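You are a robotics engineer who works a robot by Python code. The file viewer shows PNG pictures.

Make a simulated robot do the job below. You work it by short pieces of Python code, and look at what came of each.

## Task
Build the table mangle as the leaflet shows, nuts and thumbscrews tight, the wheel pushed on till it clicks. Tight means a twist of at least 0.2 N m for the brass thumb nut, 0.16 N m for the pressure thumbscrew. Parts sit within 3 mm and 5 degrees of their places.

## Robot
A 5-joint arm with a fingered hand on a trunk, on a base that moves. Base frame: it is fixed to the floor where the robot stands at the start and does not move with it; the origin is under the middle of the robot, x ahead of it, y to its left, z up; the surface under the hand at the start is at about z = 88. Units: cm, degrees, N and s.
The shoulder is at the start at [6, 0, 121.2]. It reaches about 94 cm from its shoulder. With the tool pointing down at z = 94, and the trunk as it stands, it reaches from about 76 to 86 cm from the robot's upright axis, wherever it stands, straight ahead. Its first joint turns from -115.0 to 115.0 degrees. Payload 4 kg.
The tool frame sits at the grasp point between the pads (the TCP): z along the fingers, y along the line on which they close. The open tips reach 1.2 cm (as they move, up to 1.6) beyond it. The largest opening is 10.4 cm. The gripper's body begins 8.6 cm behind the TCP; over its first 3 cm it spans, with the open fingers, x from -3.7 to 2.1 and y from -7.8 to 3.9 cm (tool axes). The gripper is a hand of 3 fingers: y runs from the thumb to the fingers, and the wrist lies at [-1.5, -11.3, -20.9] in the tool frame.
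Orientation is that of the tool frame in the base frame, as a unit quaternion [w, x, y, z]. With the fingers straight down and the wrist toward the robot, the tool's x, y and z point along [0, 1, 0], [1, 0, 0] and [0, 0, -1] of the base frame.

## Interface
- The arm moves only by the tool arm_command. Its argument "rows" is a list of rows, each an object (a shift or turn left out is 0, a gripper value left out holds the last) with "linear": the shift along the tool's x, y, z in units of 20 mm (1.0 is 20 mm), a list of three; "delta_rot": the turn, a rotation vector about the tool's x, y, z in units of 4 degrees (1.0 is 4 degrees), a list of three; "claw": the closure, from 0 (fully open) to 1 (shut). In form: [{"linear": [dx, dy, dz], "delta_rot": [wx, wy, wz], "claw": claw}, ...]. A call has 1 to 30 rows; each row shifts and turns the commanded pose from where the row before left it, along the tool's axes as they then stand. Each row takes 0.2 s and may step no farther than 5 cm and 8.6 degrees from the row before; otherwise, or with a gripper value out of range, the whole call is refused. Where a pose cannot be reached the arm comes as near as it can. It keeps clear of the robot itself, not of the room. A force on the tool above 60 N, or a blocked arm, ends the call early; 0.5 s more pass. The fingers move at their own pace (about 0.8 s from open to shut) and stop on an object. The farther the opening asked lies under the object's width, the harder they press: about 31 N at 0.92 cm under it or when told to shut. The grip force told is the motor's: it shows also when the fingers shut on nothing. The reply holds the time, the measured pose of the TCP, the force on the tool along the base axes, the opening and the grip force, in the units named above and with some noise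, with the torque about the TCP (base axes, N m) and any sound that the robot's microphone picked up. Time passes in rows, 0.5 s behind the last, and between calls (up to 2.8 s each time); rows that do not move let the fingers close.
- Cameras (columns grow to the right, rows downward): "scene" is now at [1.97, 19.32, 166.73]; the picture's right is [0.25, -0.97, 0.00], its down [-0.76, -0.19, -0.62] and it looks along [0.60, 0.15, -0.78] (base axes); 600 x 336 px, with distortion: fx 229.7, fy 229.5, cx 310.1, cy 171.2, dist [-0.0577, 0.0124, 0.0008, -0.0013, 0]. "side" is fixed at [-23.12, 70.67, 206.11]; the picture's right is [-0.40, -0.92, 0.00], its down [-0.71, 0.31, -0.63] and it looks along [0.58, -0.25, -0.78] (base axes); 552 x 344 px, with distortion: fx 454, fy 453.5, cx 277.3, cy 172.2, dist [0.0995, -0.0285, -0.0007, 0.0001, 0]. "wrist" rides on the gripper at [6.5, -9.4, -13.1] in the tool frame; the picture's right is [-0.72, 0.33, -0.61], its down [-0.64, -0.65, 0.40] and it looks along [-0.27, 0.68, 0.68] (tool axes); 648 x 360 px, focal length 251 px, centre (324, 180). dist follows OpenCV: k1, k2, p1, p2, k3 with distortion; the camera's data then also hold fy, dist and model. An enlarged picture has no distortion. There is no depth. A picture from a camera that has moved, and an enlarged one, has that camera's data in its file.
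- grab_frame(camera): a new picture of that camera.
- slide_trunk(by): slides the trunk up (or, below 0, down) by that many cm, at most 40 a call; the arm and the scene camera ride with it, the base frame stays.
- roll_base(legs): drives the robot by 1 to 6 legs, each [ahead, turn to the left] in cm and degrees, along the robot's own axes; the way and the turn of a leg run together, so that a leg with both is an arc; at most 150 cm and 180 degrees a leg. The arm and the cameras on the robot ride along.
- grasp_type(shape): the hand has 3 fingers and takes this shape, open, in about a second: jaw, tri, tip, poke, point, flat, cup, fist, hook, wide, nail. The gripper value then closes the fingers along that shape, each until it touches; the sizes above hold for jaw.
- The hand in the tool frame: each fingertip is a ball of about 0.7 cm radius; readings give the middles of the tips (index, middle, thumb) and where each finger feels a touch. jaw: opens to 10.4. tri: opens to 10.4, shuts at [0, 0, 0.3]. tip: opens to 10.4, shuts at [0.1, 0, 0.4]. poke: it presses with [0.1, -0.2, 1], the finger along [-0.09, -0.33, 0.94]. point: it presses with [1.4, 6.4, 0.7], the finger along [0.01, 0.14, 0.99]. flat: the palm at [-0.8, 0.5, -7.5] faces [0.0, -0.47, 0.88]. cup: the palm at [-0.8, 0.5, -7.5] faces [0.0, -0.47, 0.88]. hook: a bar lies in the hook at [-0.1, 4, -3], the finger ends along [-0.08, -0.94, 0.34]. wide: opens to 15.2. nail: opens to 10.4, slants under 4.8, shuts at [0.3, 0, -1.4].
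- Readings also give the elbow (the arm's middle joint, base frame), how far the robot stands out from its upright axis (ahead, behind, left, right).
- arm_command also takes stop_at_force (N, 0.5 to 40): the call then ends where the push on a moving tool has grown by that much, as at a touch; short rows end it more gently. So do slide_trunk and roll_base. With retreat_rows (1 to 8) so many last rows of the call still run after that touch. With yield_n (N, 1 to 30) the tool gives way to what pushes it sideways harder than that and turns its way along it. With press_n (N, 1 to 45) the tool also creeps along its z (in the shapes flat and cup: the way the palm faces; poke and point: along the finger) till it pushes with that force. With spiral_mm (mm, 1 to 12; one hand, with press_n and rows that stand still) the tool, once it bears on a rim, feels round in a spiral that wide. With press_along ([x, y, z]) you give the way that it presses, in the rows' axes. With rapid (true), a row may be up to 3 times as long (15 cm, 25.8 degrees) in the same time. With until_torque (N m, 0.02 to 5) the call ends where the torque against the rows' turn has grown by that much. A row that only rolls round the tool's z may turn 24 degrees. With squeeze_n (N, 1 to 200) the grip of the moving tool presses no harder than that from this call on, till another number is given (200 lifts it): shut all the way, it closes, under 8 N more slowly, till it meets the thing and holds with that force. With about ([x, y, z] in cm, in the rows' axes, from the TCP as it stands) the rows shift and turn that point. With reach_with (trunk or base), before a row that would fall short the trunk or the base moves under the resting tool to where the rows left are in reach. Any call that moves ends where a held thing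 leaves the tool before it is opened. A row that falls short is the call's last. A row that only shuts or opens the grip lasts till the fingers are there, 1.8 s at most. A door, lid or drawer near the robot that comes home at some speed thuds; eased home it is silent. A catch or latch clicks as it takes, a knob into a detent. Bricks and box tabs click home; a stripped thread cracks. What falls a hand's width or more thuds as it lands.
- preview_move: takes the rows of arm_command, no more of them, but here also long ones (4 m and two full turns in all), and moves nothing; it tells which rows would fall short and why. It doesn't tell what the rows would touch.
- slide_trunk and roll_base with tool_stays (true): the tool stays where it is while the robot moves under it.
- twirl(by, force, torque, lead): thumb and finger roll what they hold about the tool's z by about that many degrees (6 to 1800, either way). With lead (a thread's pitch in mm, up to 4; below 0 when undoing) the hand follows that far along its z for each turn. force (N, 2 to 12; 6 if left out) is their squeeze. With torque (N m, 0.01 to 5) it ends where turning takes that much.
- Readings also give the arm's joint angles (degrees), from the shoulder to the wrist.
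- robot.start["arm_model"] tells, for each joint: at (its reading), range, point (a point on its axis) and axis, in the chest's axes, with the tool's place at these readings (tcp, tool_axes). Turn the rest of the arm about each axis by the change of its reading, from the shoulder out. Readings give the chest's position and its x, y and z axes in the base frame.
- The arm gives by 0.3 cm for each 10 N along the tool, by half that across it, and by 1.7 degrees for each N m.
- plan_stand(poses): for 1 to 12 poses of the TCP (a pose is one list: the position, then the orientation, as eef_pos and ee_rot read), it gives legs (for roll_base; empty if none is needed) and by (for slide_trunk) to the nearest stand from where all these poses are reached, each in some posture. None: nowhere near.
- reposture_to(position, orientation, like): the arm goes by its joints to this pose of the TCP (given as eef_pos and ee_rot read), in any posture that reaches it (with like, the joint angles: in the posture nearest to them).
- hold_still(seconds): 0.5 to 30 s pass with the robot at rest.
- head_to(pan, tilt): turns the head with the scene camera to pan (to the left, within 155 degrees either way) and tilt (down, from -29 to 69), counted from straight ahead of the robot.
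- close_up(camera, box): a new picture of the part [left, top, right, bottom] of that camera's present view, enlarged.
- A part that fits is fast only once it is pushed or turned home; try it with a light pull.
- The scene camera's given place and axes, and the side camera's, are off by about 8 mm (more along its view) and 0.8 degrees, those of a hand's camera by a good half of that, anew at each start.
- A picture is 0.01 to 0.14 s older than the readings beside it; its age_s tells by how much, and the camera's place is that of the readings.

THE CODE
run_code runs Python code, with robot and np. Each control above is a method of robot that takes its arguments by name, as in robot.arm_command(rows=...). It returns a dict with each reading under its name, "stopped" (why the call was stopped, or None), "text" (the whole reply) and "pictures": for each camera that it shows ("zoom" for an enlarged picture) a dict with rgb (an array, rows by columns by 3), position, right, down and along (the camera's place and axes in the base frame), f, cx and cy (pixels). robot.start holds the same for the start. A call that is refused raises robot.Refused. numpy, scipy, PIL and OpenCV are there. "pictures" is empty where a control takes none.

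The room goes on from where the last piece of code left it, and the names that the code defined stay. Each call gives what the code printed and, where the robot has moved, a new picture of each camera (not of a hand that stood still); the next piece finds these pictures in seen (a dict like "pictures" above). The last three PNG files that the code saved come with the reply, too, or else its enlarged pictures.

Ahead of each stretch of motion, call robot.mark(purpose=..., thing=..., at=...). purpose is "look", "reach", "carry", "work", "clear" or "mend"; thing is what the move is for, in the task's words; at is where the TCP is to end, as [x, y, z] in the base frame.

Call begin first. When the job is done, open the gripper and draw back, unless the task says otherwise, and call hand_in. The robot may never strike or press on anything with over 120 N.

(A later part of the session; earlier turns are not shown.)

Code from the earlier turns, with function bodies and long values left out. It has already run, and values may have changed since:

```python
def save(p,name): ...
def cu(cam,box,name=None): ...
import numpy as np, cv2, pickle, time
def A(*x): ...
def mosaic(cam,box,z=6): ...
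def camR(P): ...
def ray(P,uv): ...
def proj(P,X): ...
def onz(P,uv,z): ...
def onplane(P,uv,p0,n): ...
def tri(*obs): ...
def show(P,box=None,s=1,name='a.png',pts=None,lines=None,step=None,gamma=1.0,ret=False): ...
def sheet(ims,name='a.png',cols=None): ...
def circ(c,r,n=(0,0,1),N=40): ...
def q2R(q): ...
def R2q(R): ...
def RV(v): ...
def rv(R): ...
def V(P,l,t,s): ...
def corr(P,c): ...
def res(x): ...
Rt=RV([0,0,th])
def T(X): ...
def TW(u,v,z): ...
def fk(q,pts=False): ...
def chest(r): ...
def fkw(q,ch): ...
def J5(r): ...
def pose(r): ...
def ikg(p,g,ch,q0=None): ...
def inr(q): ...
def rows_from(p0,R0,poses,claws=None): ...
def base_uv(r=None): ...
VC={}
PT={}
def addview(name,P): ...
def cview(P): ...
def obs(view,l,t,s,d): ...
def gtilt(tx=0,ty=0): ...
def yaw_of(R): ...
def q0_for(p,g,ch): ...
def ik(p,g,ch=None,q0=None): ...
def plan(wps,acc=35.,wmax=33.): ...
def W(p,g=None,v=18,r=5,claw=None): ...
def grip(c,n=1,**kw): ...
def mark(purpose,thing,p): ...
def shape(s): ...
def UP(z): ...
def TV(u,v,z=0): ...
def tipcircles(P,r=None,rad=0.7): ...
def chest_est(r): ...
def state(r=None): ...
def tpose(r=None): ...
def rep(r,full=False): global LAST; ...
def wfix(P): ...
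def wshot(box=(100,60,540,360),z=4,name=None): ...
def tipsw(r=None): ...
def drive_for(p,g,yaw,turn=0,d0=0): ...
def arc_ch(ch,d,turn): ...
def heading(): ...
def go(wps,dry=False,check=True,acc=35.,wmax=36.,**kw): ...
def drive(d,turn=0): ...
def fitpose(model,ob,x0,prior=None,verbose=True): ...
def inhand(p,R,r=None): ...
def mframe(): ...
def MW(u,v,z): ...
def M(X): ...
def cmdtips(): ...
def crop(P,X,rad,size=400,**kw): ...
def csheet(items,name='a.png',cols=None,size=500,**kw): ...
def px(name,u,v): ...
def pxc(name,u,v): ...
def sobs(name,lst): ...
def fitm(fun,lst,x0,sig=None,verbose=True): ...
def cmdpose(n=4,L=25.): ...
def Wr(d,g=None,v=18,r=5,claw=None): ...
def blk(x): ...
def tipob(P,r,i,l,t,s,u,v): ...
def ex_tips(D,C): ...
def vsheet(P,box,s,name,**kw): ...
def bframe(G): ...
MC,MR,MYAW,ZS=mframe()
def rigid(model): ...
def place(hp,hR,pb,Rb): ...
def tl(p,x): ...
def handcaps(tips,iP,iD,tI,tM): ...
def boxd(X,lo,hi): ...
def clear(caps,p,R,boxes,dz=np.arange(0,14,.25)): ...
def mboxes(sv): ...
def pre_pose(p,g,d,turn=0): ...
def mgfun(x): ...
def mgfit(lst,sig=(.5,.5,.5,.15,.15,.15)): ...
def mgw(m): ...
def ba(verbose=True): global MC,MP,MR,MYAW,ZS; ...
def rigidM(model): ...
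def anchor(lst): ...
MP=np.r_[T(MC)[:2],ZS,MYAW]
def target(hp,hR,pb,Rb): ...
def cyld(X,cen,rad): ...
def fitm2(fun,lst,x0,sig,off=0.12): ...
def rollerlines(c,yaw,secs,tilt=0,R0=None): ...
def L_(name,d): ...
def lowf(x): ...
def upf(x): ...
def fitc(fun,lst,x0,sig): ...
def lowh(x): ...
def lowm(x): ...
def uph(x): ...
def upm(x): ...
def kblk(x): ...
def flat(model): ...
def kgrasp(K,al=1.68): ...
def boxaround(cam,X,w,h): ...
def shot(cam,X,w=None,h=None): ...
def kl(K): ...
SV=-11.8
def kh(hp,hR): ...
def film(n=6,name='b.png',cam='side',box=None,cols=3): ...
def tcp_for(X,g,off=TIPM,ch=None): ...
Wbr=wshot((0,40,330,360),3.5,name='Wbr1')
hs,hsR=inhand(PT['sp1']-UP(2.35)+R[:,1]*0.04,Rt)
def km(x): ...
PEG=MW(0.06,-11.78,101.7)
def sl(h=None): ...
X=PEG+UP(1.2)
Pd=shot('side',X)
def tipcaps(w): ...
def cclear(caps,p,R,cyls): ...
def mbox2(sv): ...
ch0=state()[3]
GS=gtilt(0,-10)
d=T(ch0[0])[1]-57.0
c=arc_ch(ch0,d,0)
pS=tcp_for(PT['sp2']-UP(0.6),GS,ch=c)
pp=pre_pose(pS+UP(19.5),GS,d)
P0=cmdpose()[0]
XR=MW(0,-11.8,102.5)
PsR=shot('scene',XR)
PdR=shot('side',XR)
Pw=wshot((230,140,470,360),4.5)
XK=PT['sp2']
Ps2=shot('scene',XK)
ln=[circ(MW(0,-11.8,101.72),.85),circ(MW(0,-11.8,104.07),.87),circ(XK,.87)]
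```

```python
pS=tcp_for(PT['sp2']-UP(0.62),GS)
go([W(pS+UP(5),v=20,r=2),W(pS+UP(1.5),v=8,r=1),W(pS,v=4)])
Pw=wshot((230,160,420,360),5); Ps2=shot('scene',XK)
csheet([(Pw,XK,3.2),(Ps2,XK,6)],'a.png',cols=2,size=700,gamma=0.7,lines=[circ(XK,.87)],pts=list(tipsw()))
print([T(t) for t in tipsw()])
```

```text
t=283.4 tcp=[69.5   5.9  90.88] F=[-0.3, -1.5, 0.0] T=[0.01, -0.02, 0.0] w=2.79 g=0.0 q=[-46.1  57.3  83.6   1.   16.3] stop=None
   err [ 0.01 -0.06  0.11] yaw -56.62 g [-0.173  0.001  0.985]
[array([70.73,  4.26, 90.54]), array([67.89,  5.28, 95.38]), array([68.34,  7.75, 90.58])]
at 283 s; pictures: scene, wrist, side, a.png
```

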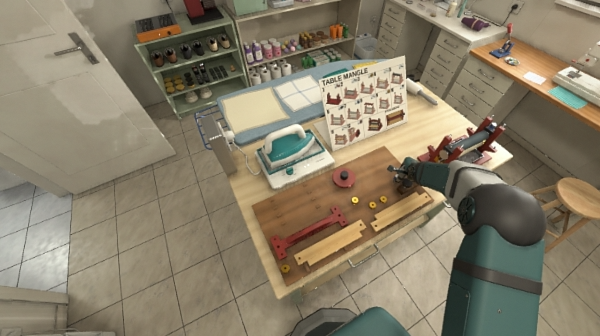

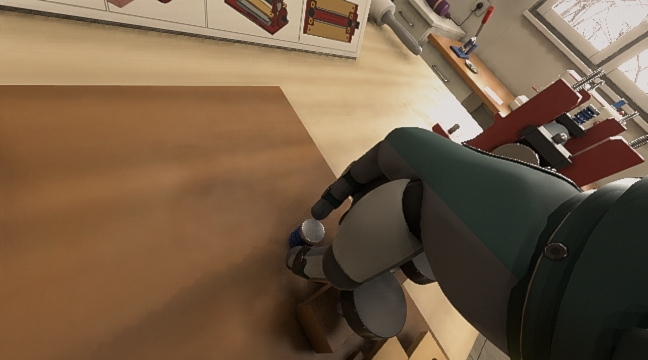

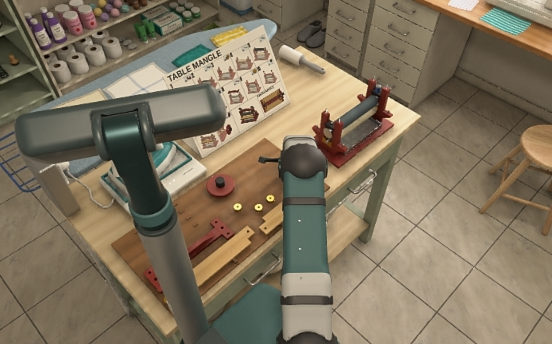

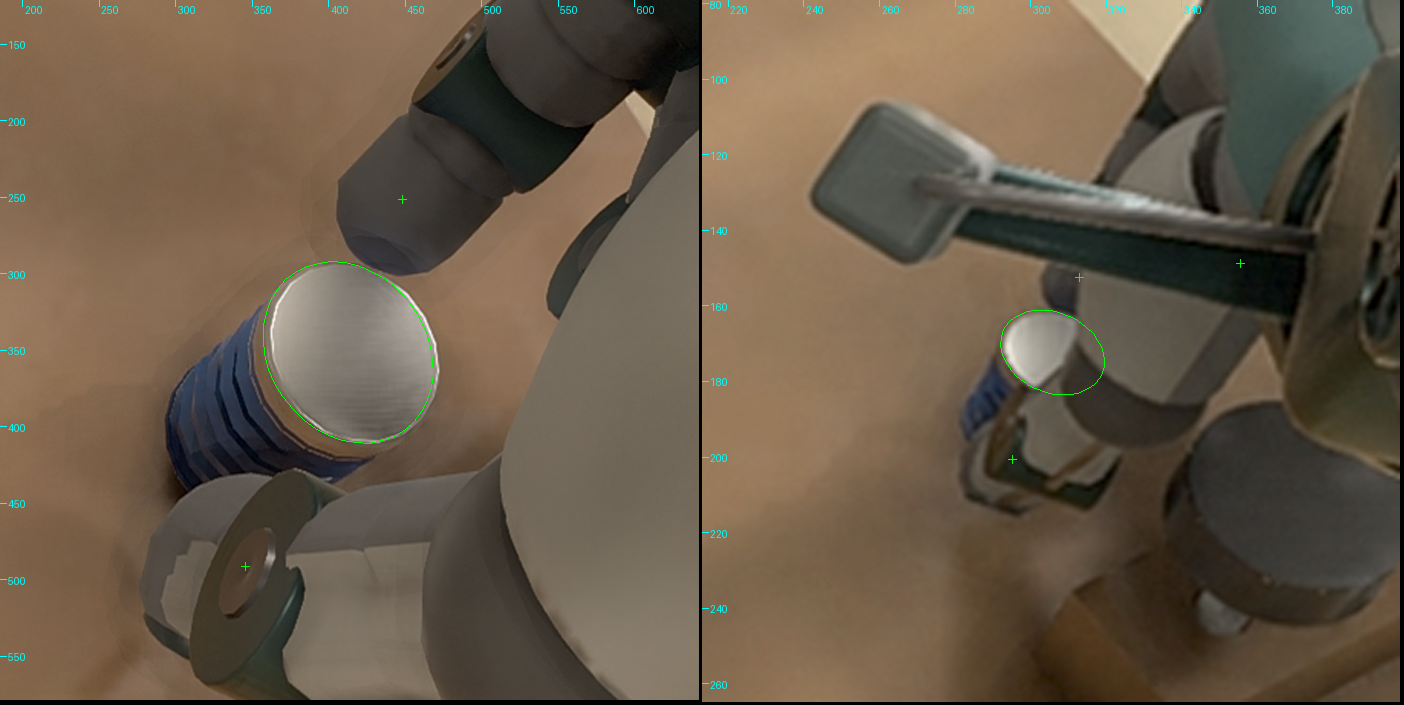

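```python
grip(1.0,2,squeeze_n=10)
Pw=wshot((230,160,420,340),5); XL=MW(0,11.8,102); PsL=shot('scene',XL); PdL=shot('side',XL)
csheet([(Pw,XK,3.0),(PsL,XL,5.5),(PdL,XL,5.5)],'a.png',size=640,gamma=0.7,lines=[circ(XK,.87),circ(XK-UP(2.35),.85)]+km([0,11.8,100.12,0,0,0]))
XR=MW(0,-11.8,102.5); PsR=shot('scene',XR); PdR=shot('side',XR)
csheet([(PsR,XR,4.5),(PdR,XR,4.5)],'b.png',cols=2,size=700,gamma=0.65,lines=ln[:2])
```

```text
t=284.7 tcp=[69.48  5.91 90.78] F=[-0.08, 0.22, -0.15] T=[0.01, -0.02, 0.01] w=1.49 g=9.6 q=[-46.1  57.4  83.6   0.9  16.3] stop=None
   | touch: [[0.1, 0.77, 0.34], -, [0.06, -0.8, 0.16]]
at 285 s; pictures: scene, wrist, side, a.png, b.png
```

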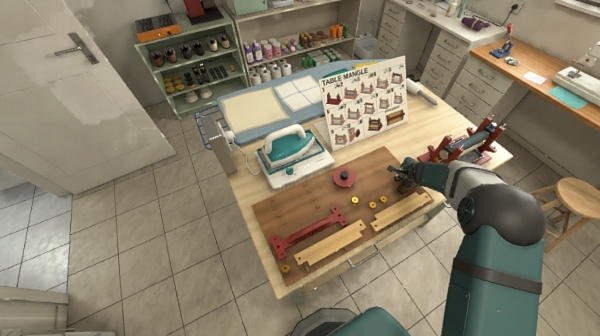

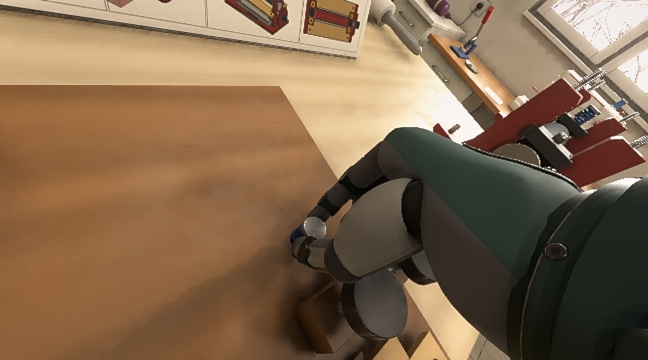

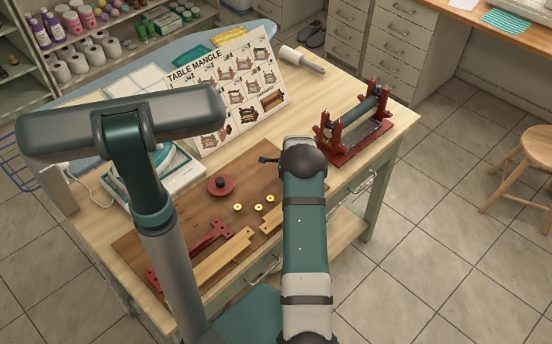

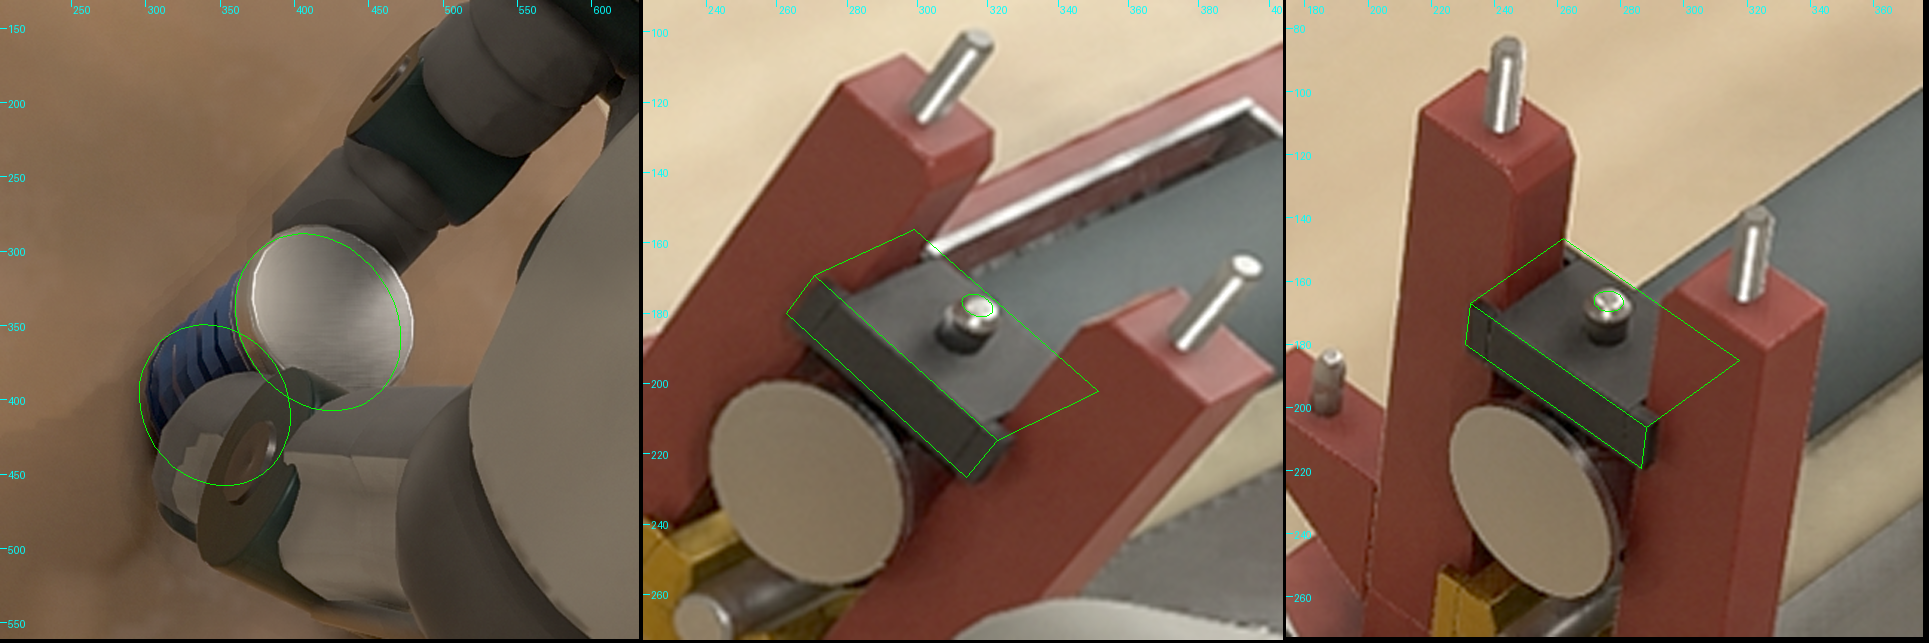

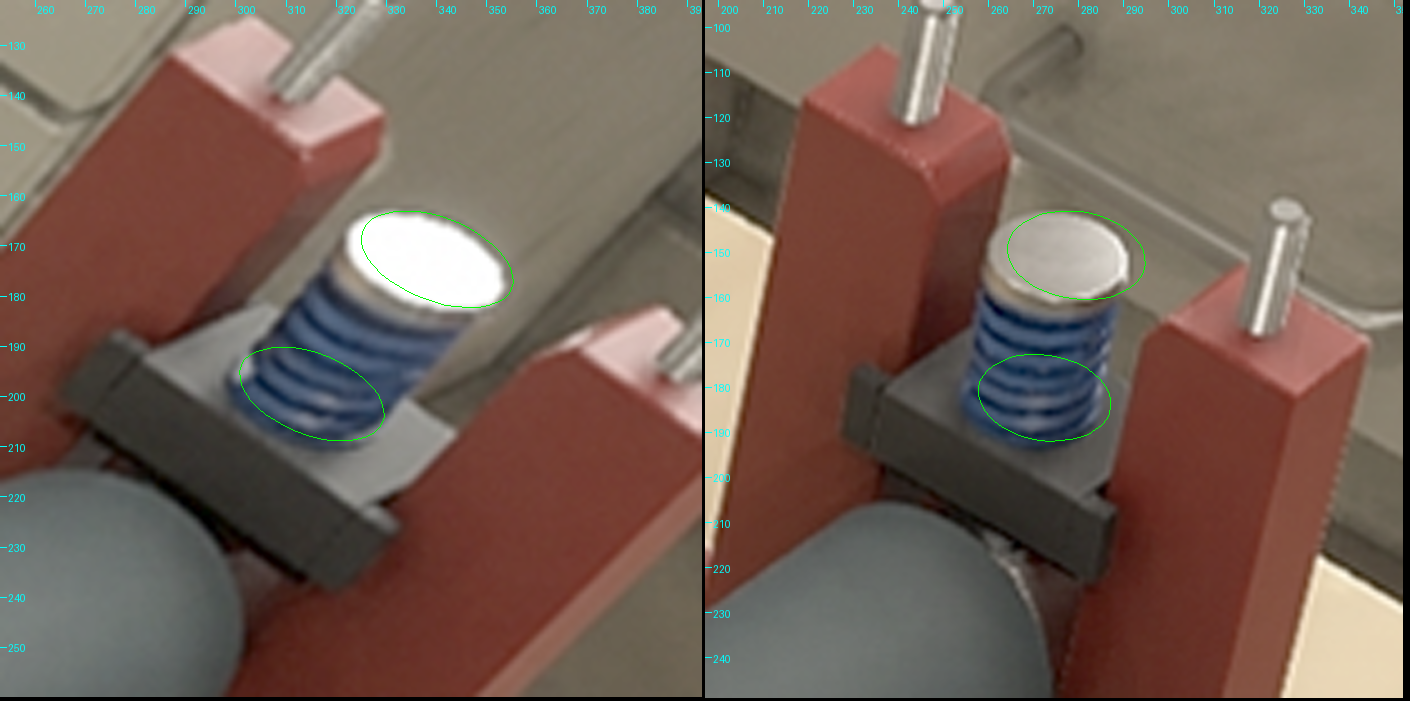

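```python
def spr(x,frame='M'):
    c=(MW if frame=='M' else TW)(*x[:3]); n=(MR if frame=='M' else Rt)@RV([x[3],x[4],0])@A(0,0,1)
    return {'top':(c+n*2.35,.87,n),'bot':(c,.85,n),'cy':(c,.85,n)}
anchor([('b.png','oRFl',174,55),('b.png','oRFr',246,16),('b.png','cRFr',385,115),('b.png','cRNr',665,308),('b.png','cRNl',575,347),('b.png','oRFl',803,98),('b.png','oRFr',881,44),('b.png','sRN',1286,210),('b.png','oRNl',1298,400),('b.png','oRNr',1370,343)])
xsR=fitc(spr,L_('b.png',{'top':[(347,240),(400,211),(507,285),(465,312),(989,250),(1055,212),(1131,265),(1070,303)],'bot':[(227,385),(320,452),(962,405),(1030,447),(1100,415)]}),[0,-11.8,101.7,0,0],[.3,.3,.2,3,3])
xs=fitc(lambda x:spr(x,'T'),L_('a.png',{'top':[(252,290),(310,226),(413,325),(380,250),(275,355)],'bot':[(147,385),(165,345),(152,420)]}),np.r_[T(PT['sp2'])-A(0,0,2.35),0,0],[.3,.3,.02,2,2])
hs,hsR=inhand(TW(*xs[:3]),Rt@RV([xs[3],xs[4],0])); print(hs)
PEG=MW(0.0,11.79,101.72)
pH=tcp_for(PEG+UP(1.5),GS,hs); print(M(pH))
mark('carry','second blue spring',pH-UP(1.5))
P0=cmdpose()[0]
go([W(P0+UP(19.5),v=18,r=9),W(pH+UP(6.5),v=20,r=4),W(pH+UP(1.5),v=10,r=1),W(pH,v=4)])
X=PEG+UP(2); D=mgw(MP); ptsL=[D[k] for k in D if k[1:3] in('LF','LN') and k[0] in 'soc' and k[:2]!='sb']
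Pw=wshot((230,140,440,350),5); Ps2=shot('scene',X); Pd=shot('side',X)
csheet([(Pw,X,4),(Ps2,X,4.5),(Pd,X,4.5)],'a.png',cols=3,size=640,gamma=0.6,lines=sl()+[circ(PEG+UP(.7),.25)],pts=ptsL)
```

```text
anchor scene shift(M) [0.04 0.01 0.  ] [ 0.02 -0.03 -0.02] res [-0.8 -0.2  0.9  0.2  0.3 -0.2 -0.9 -0.   0.2  0. ]
anchor side shift(M) [ 0. -0.  0.] [ 0. -0. -0.] res [ 0.1 -0.1 -0.1  0.2  0.   0.6 -0.4 -0.6  0.4 -0.2]
fit [  0.11 -11.67 101.65   0.22   1.1 ] res [0.5 1.4 1.1 0.  0.4 0.8 0.5 0.1 0.8 1.2 0.6 0.4 0.8]
fit [69.53  5.97 88.72  2.88  1.05] res [0.1 0.3 0.  1.4 0.1 0.5 0.6 0.6]
[-0.285 -0.032  2.039]
[ -0.06  11.73 105.28]
t=288.4 tcp=[ 65.95 -12.37 105.23] F=[0.5, 0.3, 1.5] T=[-0.02, -0.04, 0.0] w=1.45 g=9.7 q=[-34.7  63.7  44.1  34.2  16.2] stop=None
   | touch: [[0.21, 0.88, 0.26], -, [0.04, -0.82, 0.22]]
   err [ 0.02  0.03 -0.05] yaw -67.94 g [-0.172  0.002  0.985]
at 288 s; pictures: scene, wrist, side, a.png
```

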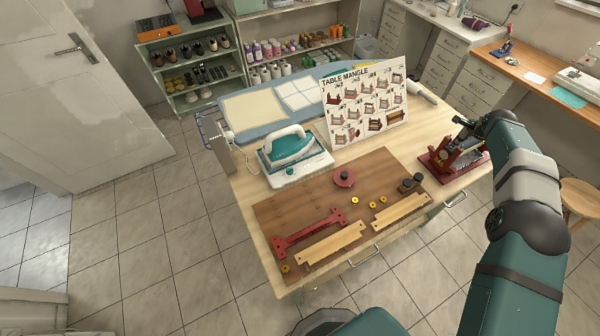

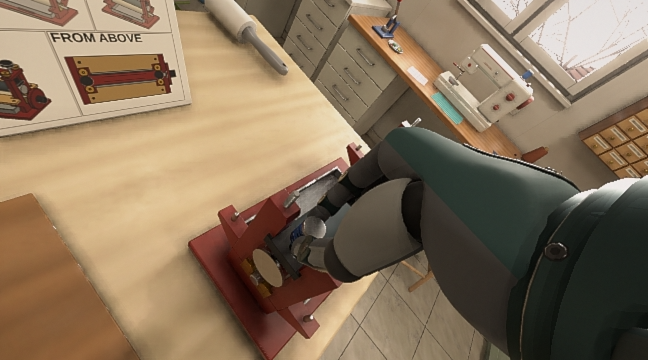

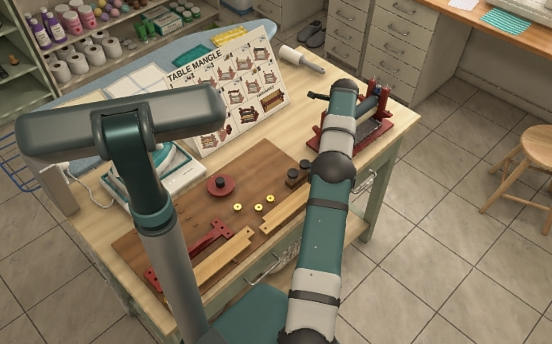

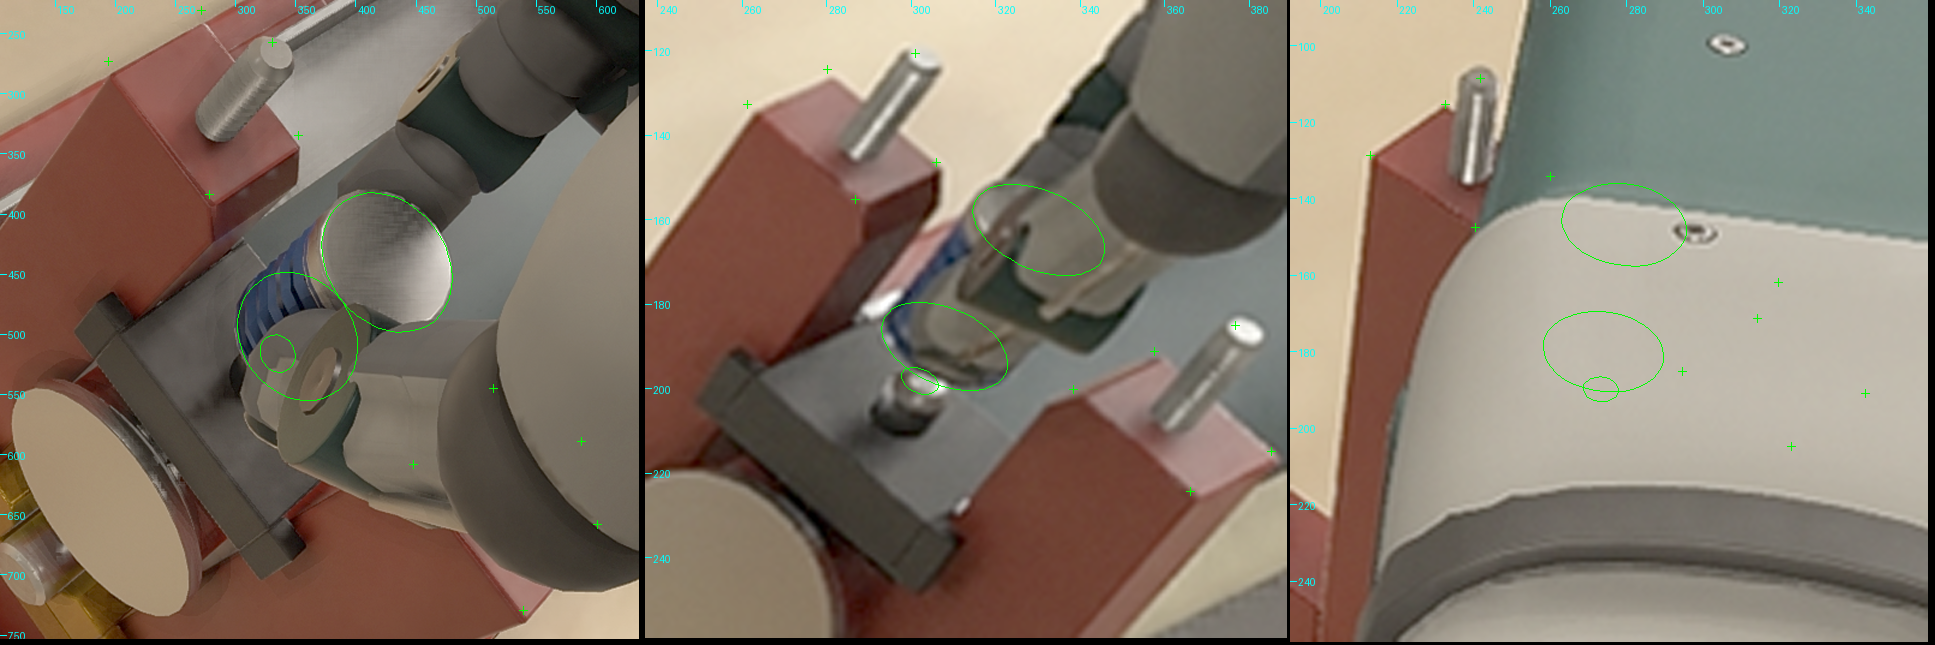

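```python
anchor([('a.png','oLFl',111,74),('a.png','oLFr',204,24),('a.png','cLFr',299,147),('a.png','cLFl',213,206),('a.png','sLF',274,55),('a.png','oLNl',526,622)])
sh=MR.T@camR(Pw)@VC[Pw['name']][:3]
b=M(tpose()[0]+tpose()[1]@hs)+sh; print(b)
go([Wr(MR@A(-b[0]*0.7,(11.8-b[1])*0.7,101.68-b[2]),v=2)],stop_at_force=4)
print(M(tpose()[0]+tpose()[1]@hs)+sh)
X=PEG+UP(1.2)
Pw=wshot((230,140,440,350),5); Ps2=shot('scene',X)
csheet([(Pw,X,3.5),(Ps2,X,4.5)],'a.png',cols=2,size=700,gamma=0.6,lines=sl())
```

```text
anchor wrist shift(M) [ 0.12 -0.03  0.06] [ 0.03 -0.    0.01] res [ 0.  -0.1 -0.  -0.6  0.3  0.  -0.4  0.3  0.1 -0.1 -0.2  0. ]
[  0.142  11.8   103.232]
t=289.8 tcp=[ 65.91 -12.33 103.81] F=[0.2, 0.5, 0.1] T=[-0.04, -0.02, 0.02] w=1.46 g=9.9 q=[-34.7  64.4  45.1  32.4  16.1] stop=None
   | touch: [[0.08, 0.9, 0.26], -, [0.02, -0.8, 0.22]]
   err [0.05 0.07 0.09] yaw -67.86 g [-0.171  0.     0.985]
[  0.102  11.84  101.812]
at 293 s; pictures: scene, wrist, side, a.png
```

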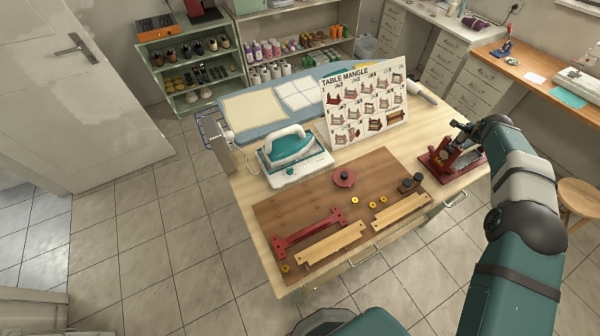

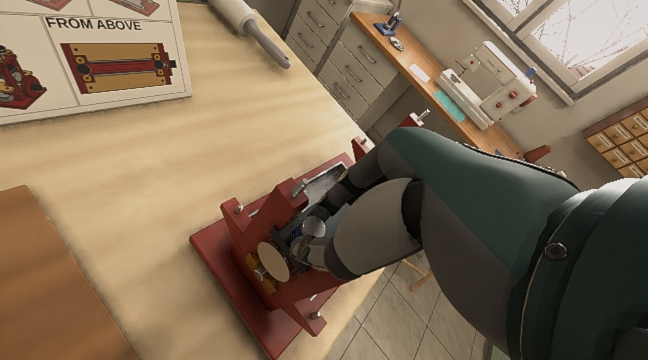

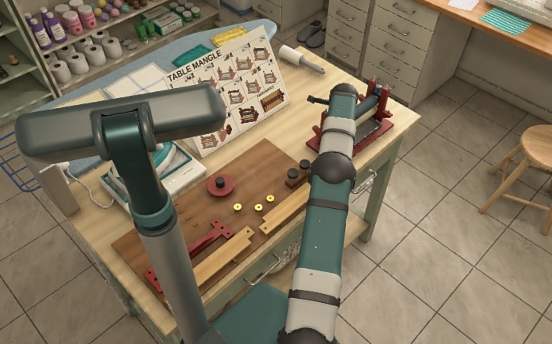

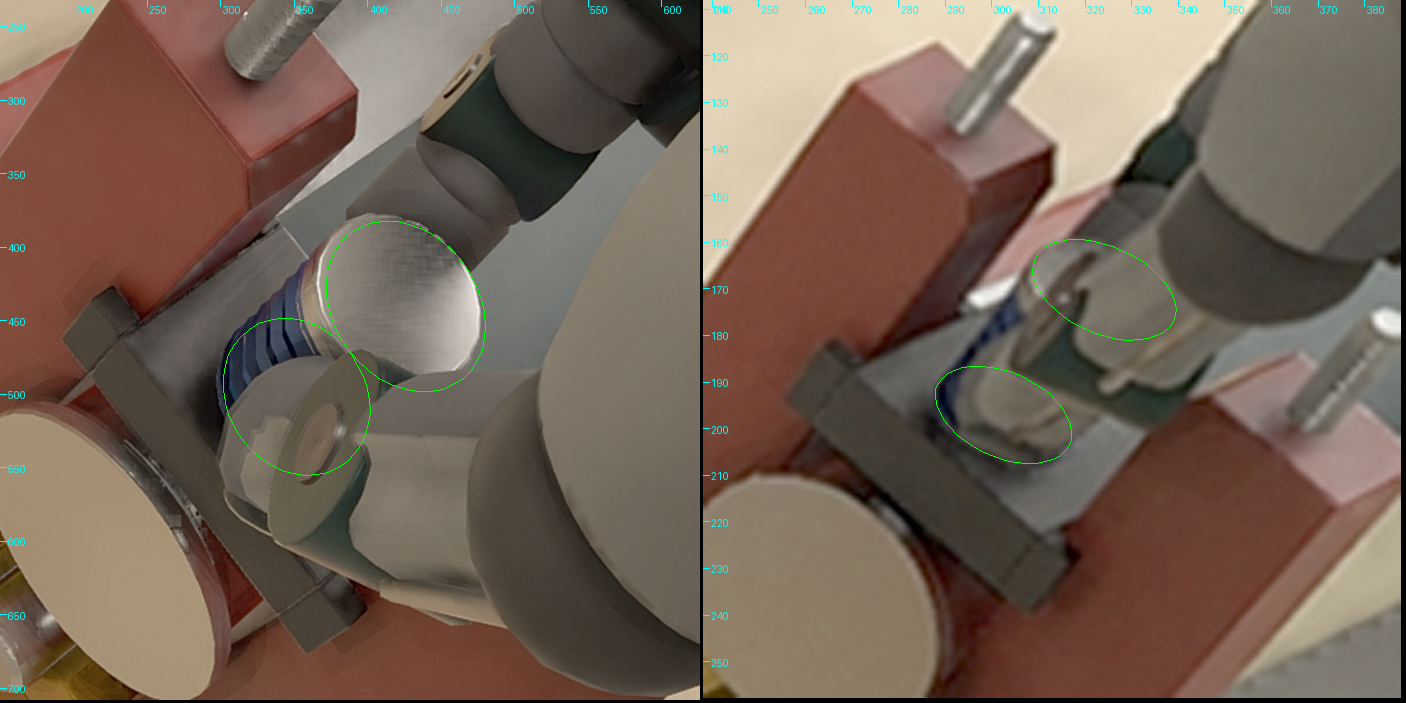

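```python
XB=(PT['brLM']+PT['brRM'])/2
Sb=addview('Sbr',shot('scene',XB,w=110,h=80)); Db=addview('Dbr',shot('side',XB,w=110,h=90))
bp=[PT[k] for k in PT if k.startswith('br')]
csheet([(Sb,XB,15),(Db,XB,15)],'a.png',cols=2,size=950,gamma=0.7,pts=bp)
vsheet(Wbr,None,1.2,'b.png',gamma=0.7,pts=bp)
```

```text
at 294 s; pictures: a.png, b.png
```

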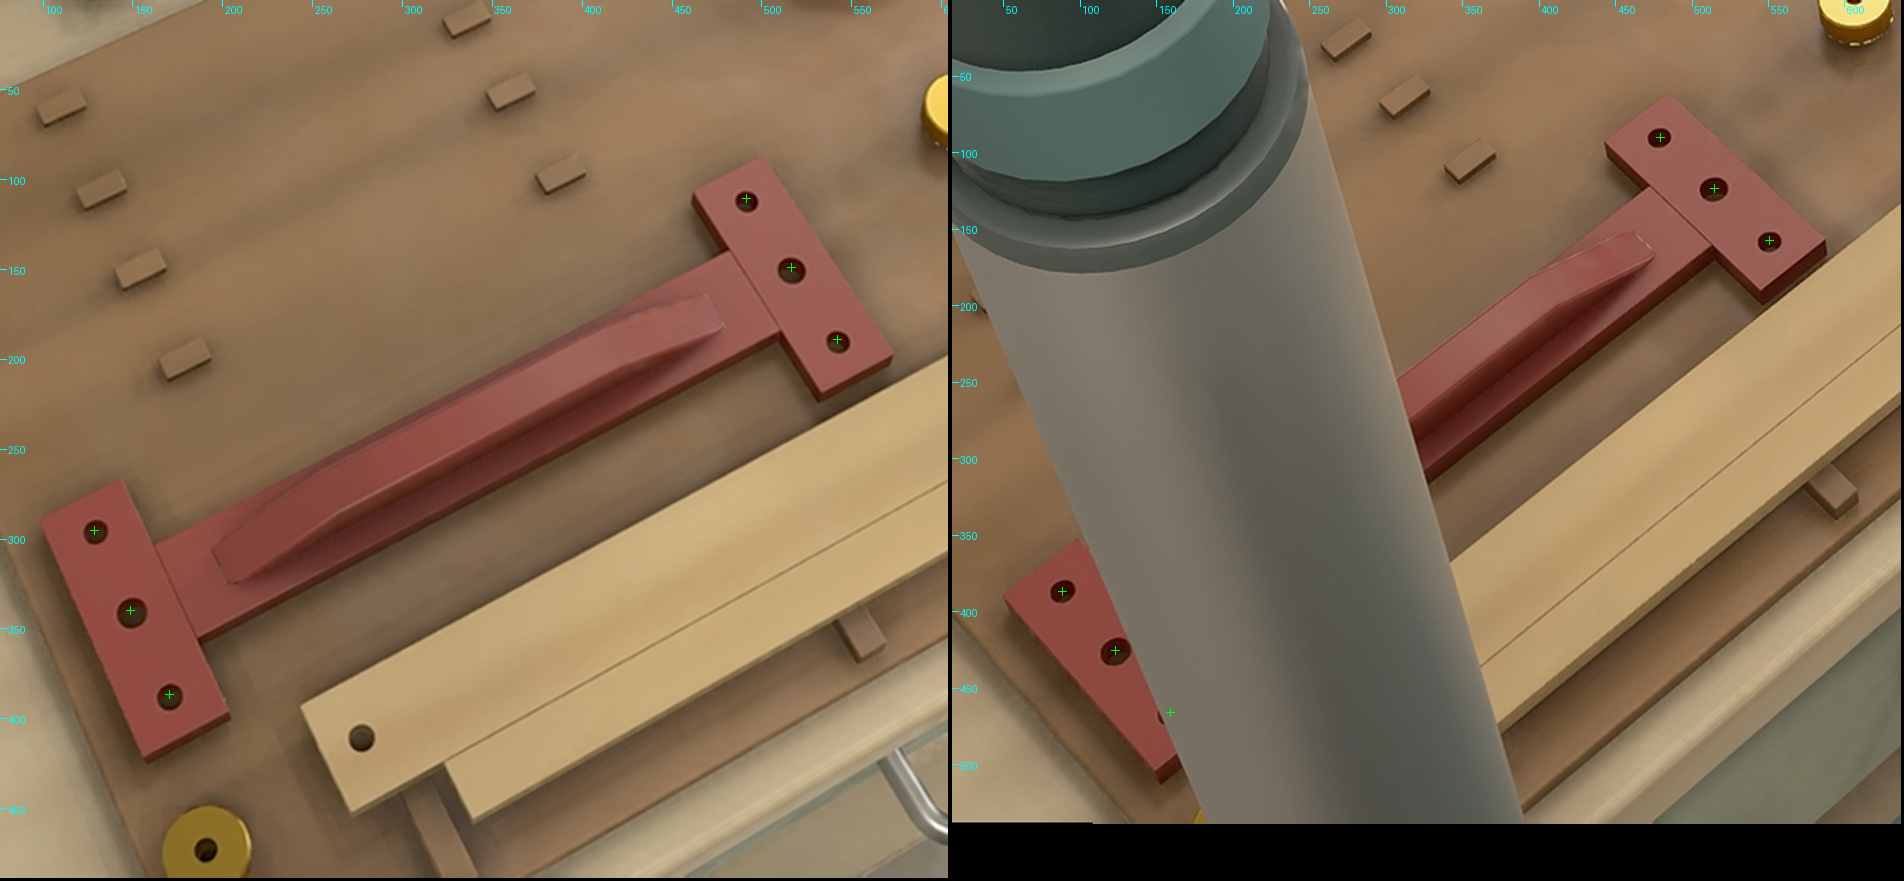

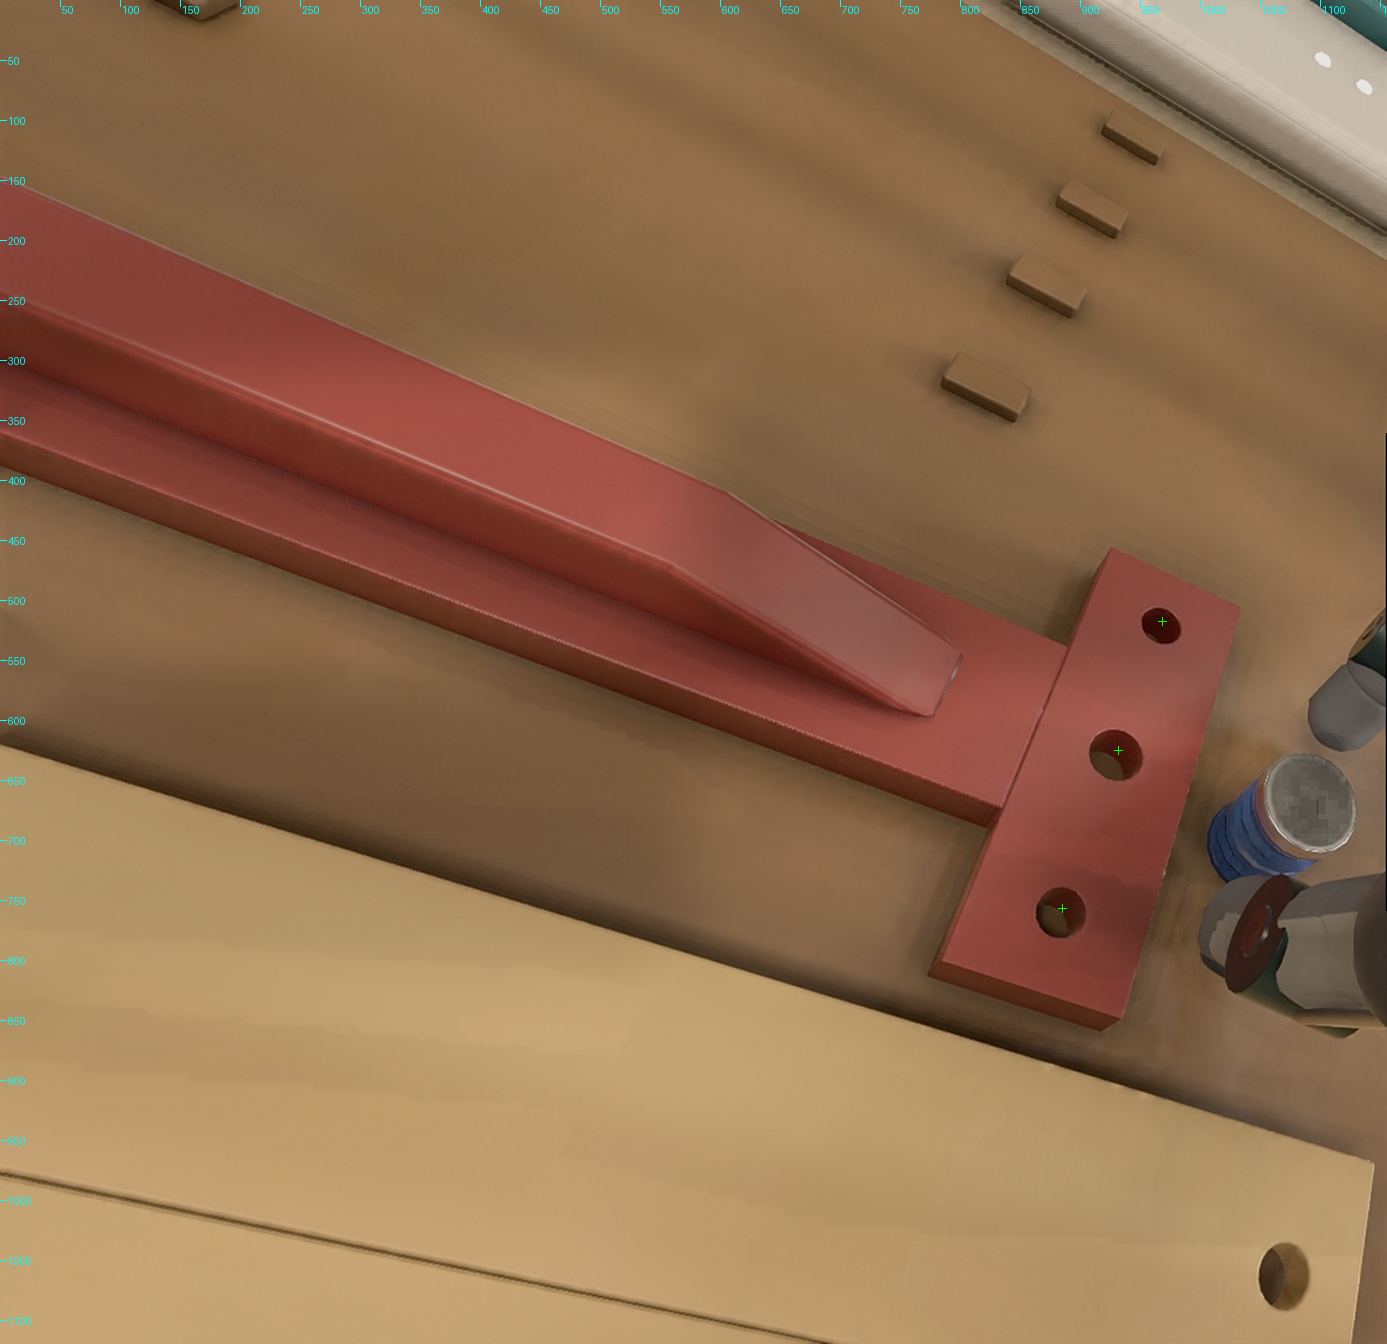

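```python
def brm(w=0.7,h=1.5,a=8.6,b=5.2,t=1.0,pu=4.05,pi=10.4,po=13.2,bw=1.65,hf=0.1):
    D={}
    for s,sv in (('L',1),('R',-1)):
        D[s+'M']=A(0,sv*11.8,0)
        for n,su in (('F',1),('N',-1)):
            D[s+n]=A(su*2.8,sv*11.8,0); D['i'+s+n]=A(su*pu,sv*pi,0); D['o'+s+n]=A(su*pu,sv*po,0); D['ib'+s+n]=A(su*pu,sv*pi,-t); D['ob'+s+n]=A(su*pu,sv*po,-t)
            D['b'+s+n]=A(su*bw,sv*pi,0); D['f'+s+n]=A(su*w,sv*a,hf); D['t'+s+n]=A(su*w,sv*b,h)
    return D
ob=L_('b.png',{'RF':(1161,625),'RM':(1116,755),'RN':(1061,912),'iRF':(1112,548),'oRF':(1241,609),'oRN':(1121,1017),'iRN':(941,961),'ibRN':(929,975),'obRN':(1101,1031),'bRN':(1001,808),'bRF':(1066,647),'fRF':(963,655),'fRN':(933,715),'tRF':(727,492),'tRN':(669,564)})
ob+=L_('a.png',{'RF':[(746,201),(1659,137)],'RM':[(791,270),(1713,189)],'RN':[(838,342),(1769,241)],'LF':[(95,531),(1062,591)],'LM':[(131,612),(1115,651)],'LN':[(170,697)],'fRF':[(709,294),(1634,231)],'fRN':[(724,326),(1655,256)],'fLF':(212,552),'fLN':(229,583),'tRN':[(623,352),(1556,305)],'tLN':(328,511),'tRF':(1531,280),'oRN':(1827,243),'obRN':(1825,255),'ibRN':(1763,305),'iRN':(1762,290),'oLF':(41,521),'iLF':(122,479),'oLN':(146,757),'iLN':(229,712)})
xb=fitm(lambda x:flat(brm(*x[4:]))(x[:4]),ob,[66.65,46.37,89.78,0.27,0.7,1.5,8.6,5.2,1.0,4.05,10.4,13.2,1.65,0.1],sig=[.3,.3,.2,1,.3,1,1,1,.3,.3,.3,.3,.3,.2])
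BR=brm(*xb[4:])
for ty in (0,2,4,5):
    g=gtilt(0,ty); q,e,R=ik(TW(xb[0],xb[1],91),g); print(ty,q.round(1),yaw_of(R))
```

```text
fit [66.57 46.38 89.75  0.3   0.62  1.59  8.87  4.99  0.91  3.97 10.42 13.17  1.57  0.05] res [-0.4 -0.1 -0.4 -0.4 -0.5  0.3 -0.8 -1.  -0.5 -1.2 -0.2  0.4 -0.2 -0.7 -0.7 -0.2 -0.  -0.6  1.   0.   1.9  0.2 -0.3 -0.6 -0.7  1.  -2.1  1.6  2.
 -1.9  0.3 -0.   0.8  1.2  0.2 -0.   1.1  0.9 -0.1 -0.4  0.8  1.   0.2  0.4  1.2  1.   0.4  0.4  1.2  1.1 -0.1 -0.2 -1.9 -0.4 -0.2  0.3  0.7 -0.7
  1.6 -0.6 -0.5 -1.6 -0.5  0.8  0.4  4.7  1.2 -1.1  6.  -1.2  1.6 -0.6 -0.6 -1.8  1.6 -0.3  0.5  0.2 -0.2  0.4 -0.7 -0.8 -0.4 -0.3 -1.3 -0.7 -0.3
 -1. ]
0 [-82.3  38.9 126.5 -22.3  -0. ] -7.422339350086391
2 [-82.6  38.8 126.4 -22.3  -3.3] -4.52392097012471
4 [-82.8  38.8 126.4 -22.4  -6.6] -1.6359740211352174
5 [-83.   38.8 126.4 -22.5  -8.3] -0.20097119925833196
at 294 s; pictures: none, as the robot has not moved
```

```python
GB=gtilt(0,5.2); pB=tcp_for(TW(xb[0],xb[1],90.76),GB,off=A(-0.05,0,0.33)); print(T(pB))
mark('clear','second blue spring',MW(0,11.8,110))
grip(0.76,1)
P0=cmdpose()[0]
mark('reach','bridge',pB)
go([W(P0+UP(7.5),v=10,r=3),W(TW(66.3,10,110),v=23,r=10),W(pB+UP(8),GB,v=23)])
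shape('jaw')
XL=MW(0,11.8,102.5); PsL=shot('scene',XL); PdL=shot('side',XL)
ln=[circ(MW(0,11.8,101.72),.85),circ(MW(0,11.8,104.07),.87)]
csheet([(PsL,XL,4.5),(PdL,XL,4.5)],'b.png',cols=2,size=700,gamma=0.65,lines=ln)
Pw=wshot((60,80,540,360),3)
vsheet(Pw,None,1.0,'a.png',gamma=0.7,pts=list(flat(BR)(xb[:4]).values()))
```

```text
[66.57 46.46 91.08]
t=295.7 tcp=[ 65.91 -12.32 103.74] F=[0.16, -0.17, -0.15] T=[-0.01, 0.0, 0.0] w=2.37 g=0.0 q=[-34.7  64.5  45.   32.5  16.1] stop=None
t=301.1 tcp=[66.48 46.49 99.24] F=[0.2, -0.8, -0.2] T=[-0.01, -0.04, -0.03] w=2.4 g=0.1 q=[-83.1  25.  128.8 -11.1  -8.6] stop=None
   err [-0.09  0.03  0.15] yaw 0.19 g [0.091 0.    0.996]
t=302.0 tcp=[66.48 46.5  99.24] F=[0.1, 0.1, -0.3] T=[0.01, -0.01, -0.02] w=9.95 g=0.0 q=[-83.1  25.  128.8 -11.1  -8.5] stop=None
   tips [[0.64, 5.66, 0.32], [-1.21, 5.31, 0.45], [-0.02, -5.98, 0.19]]
at 302 s; pictures: scene, wrist, side, b.png, a.png
```

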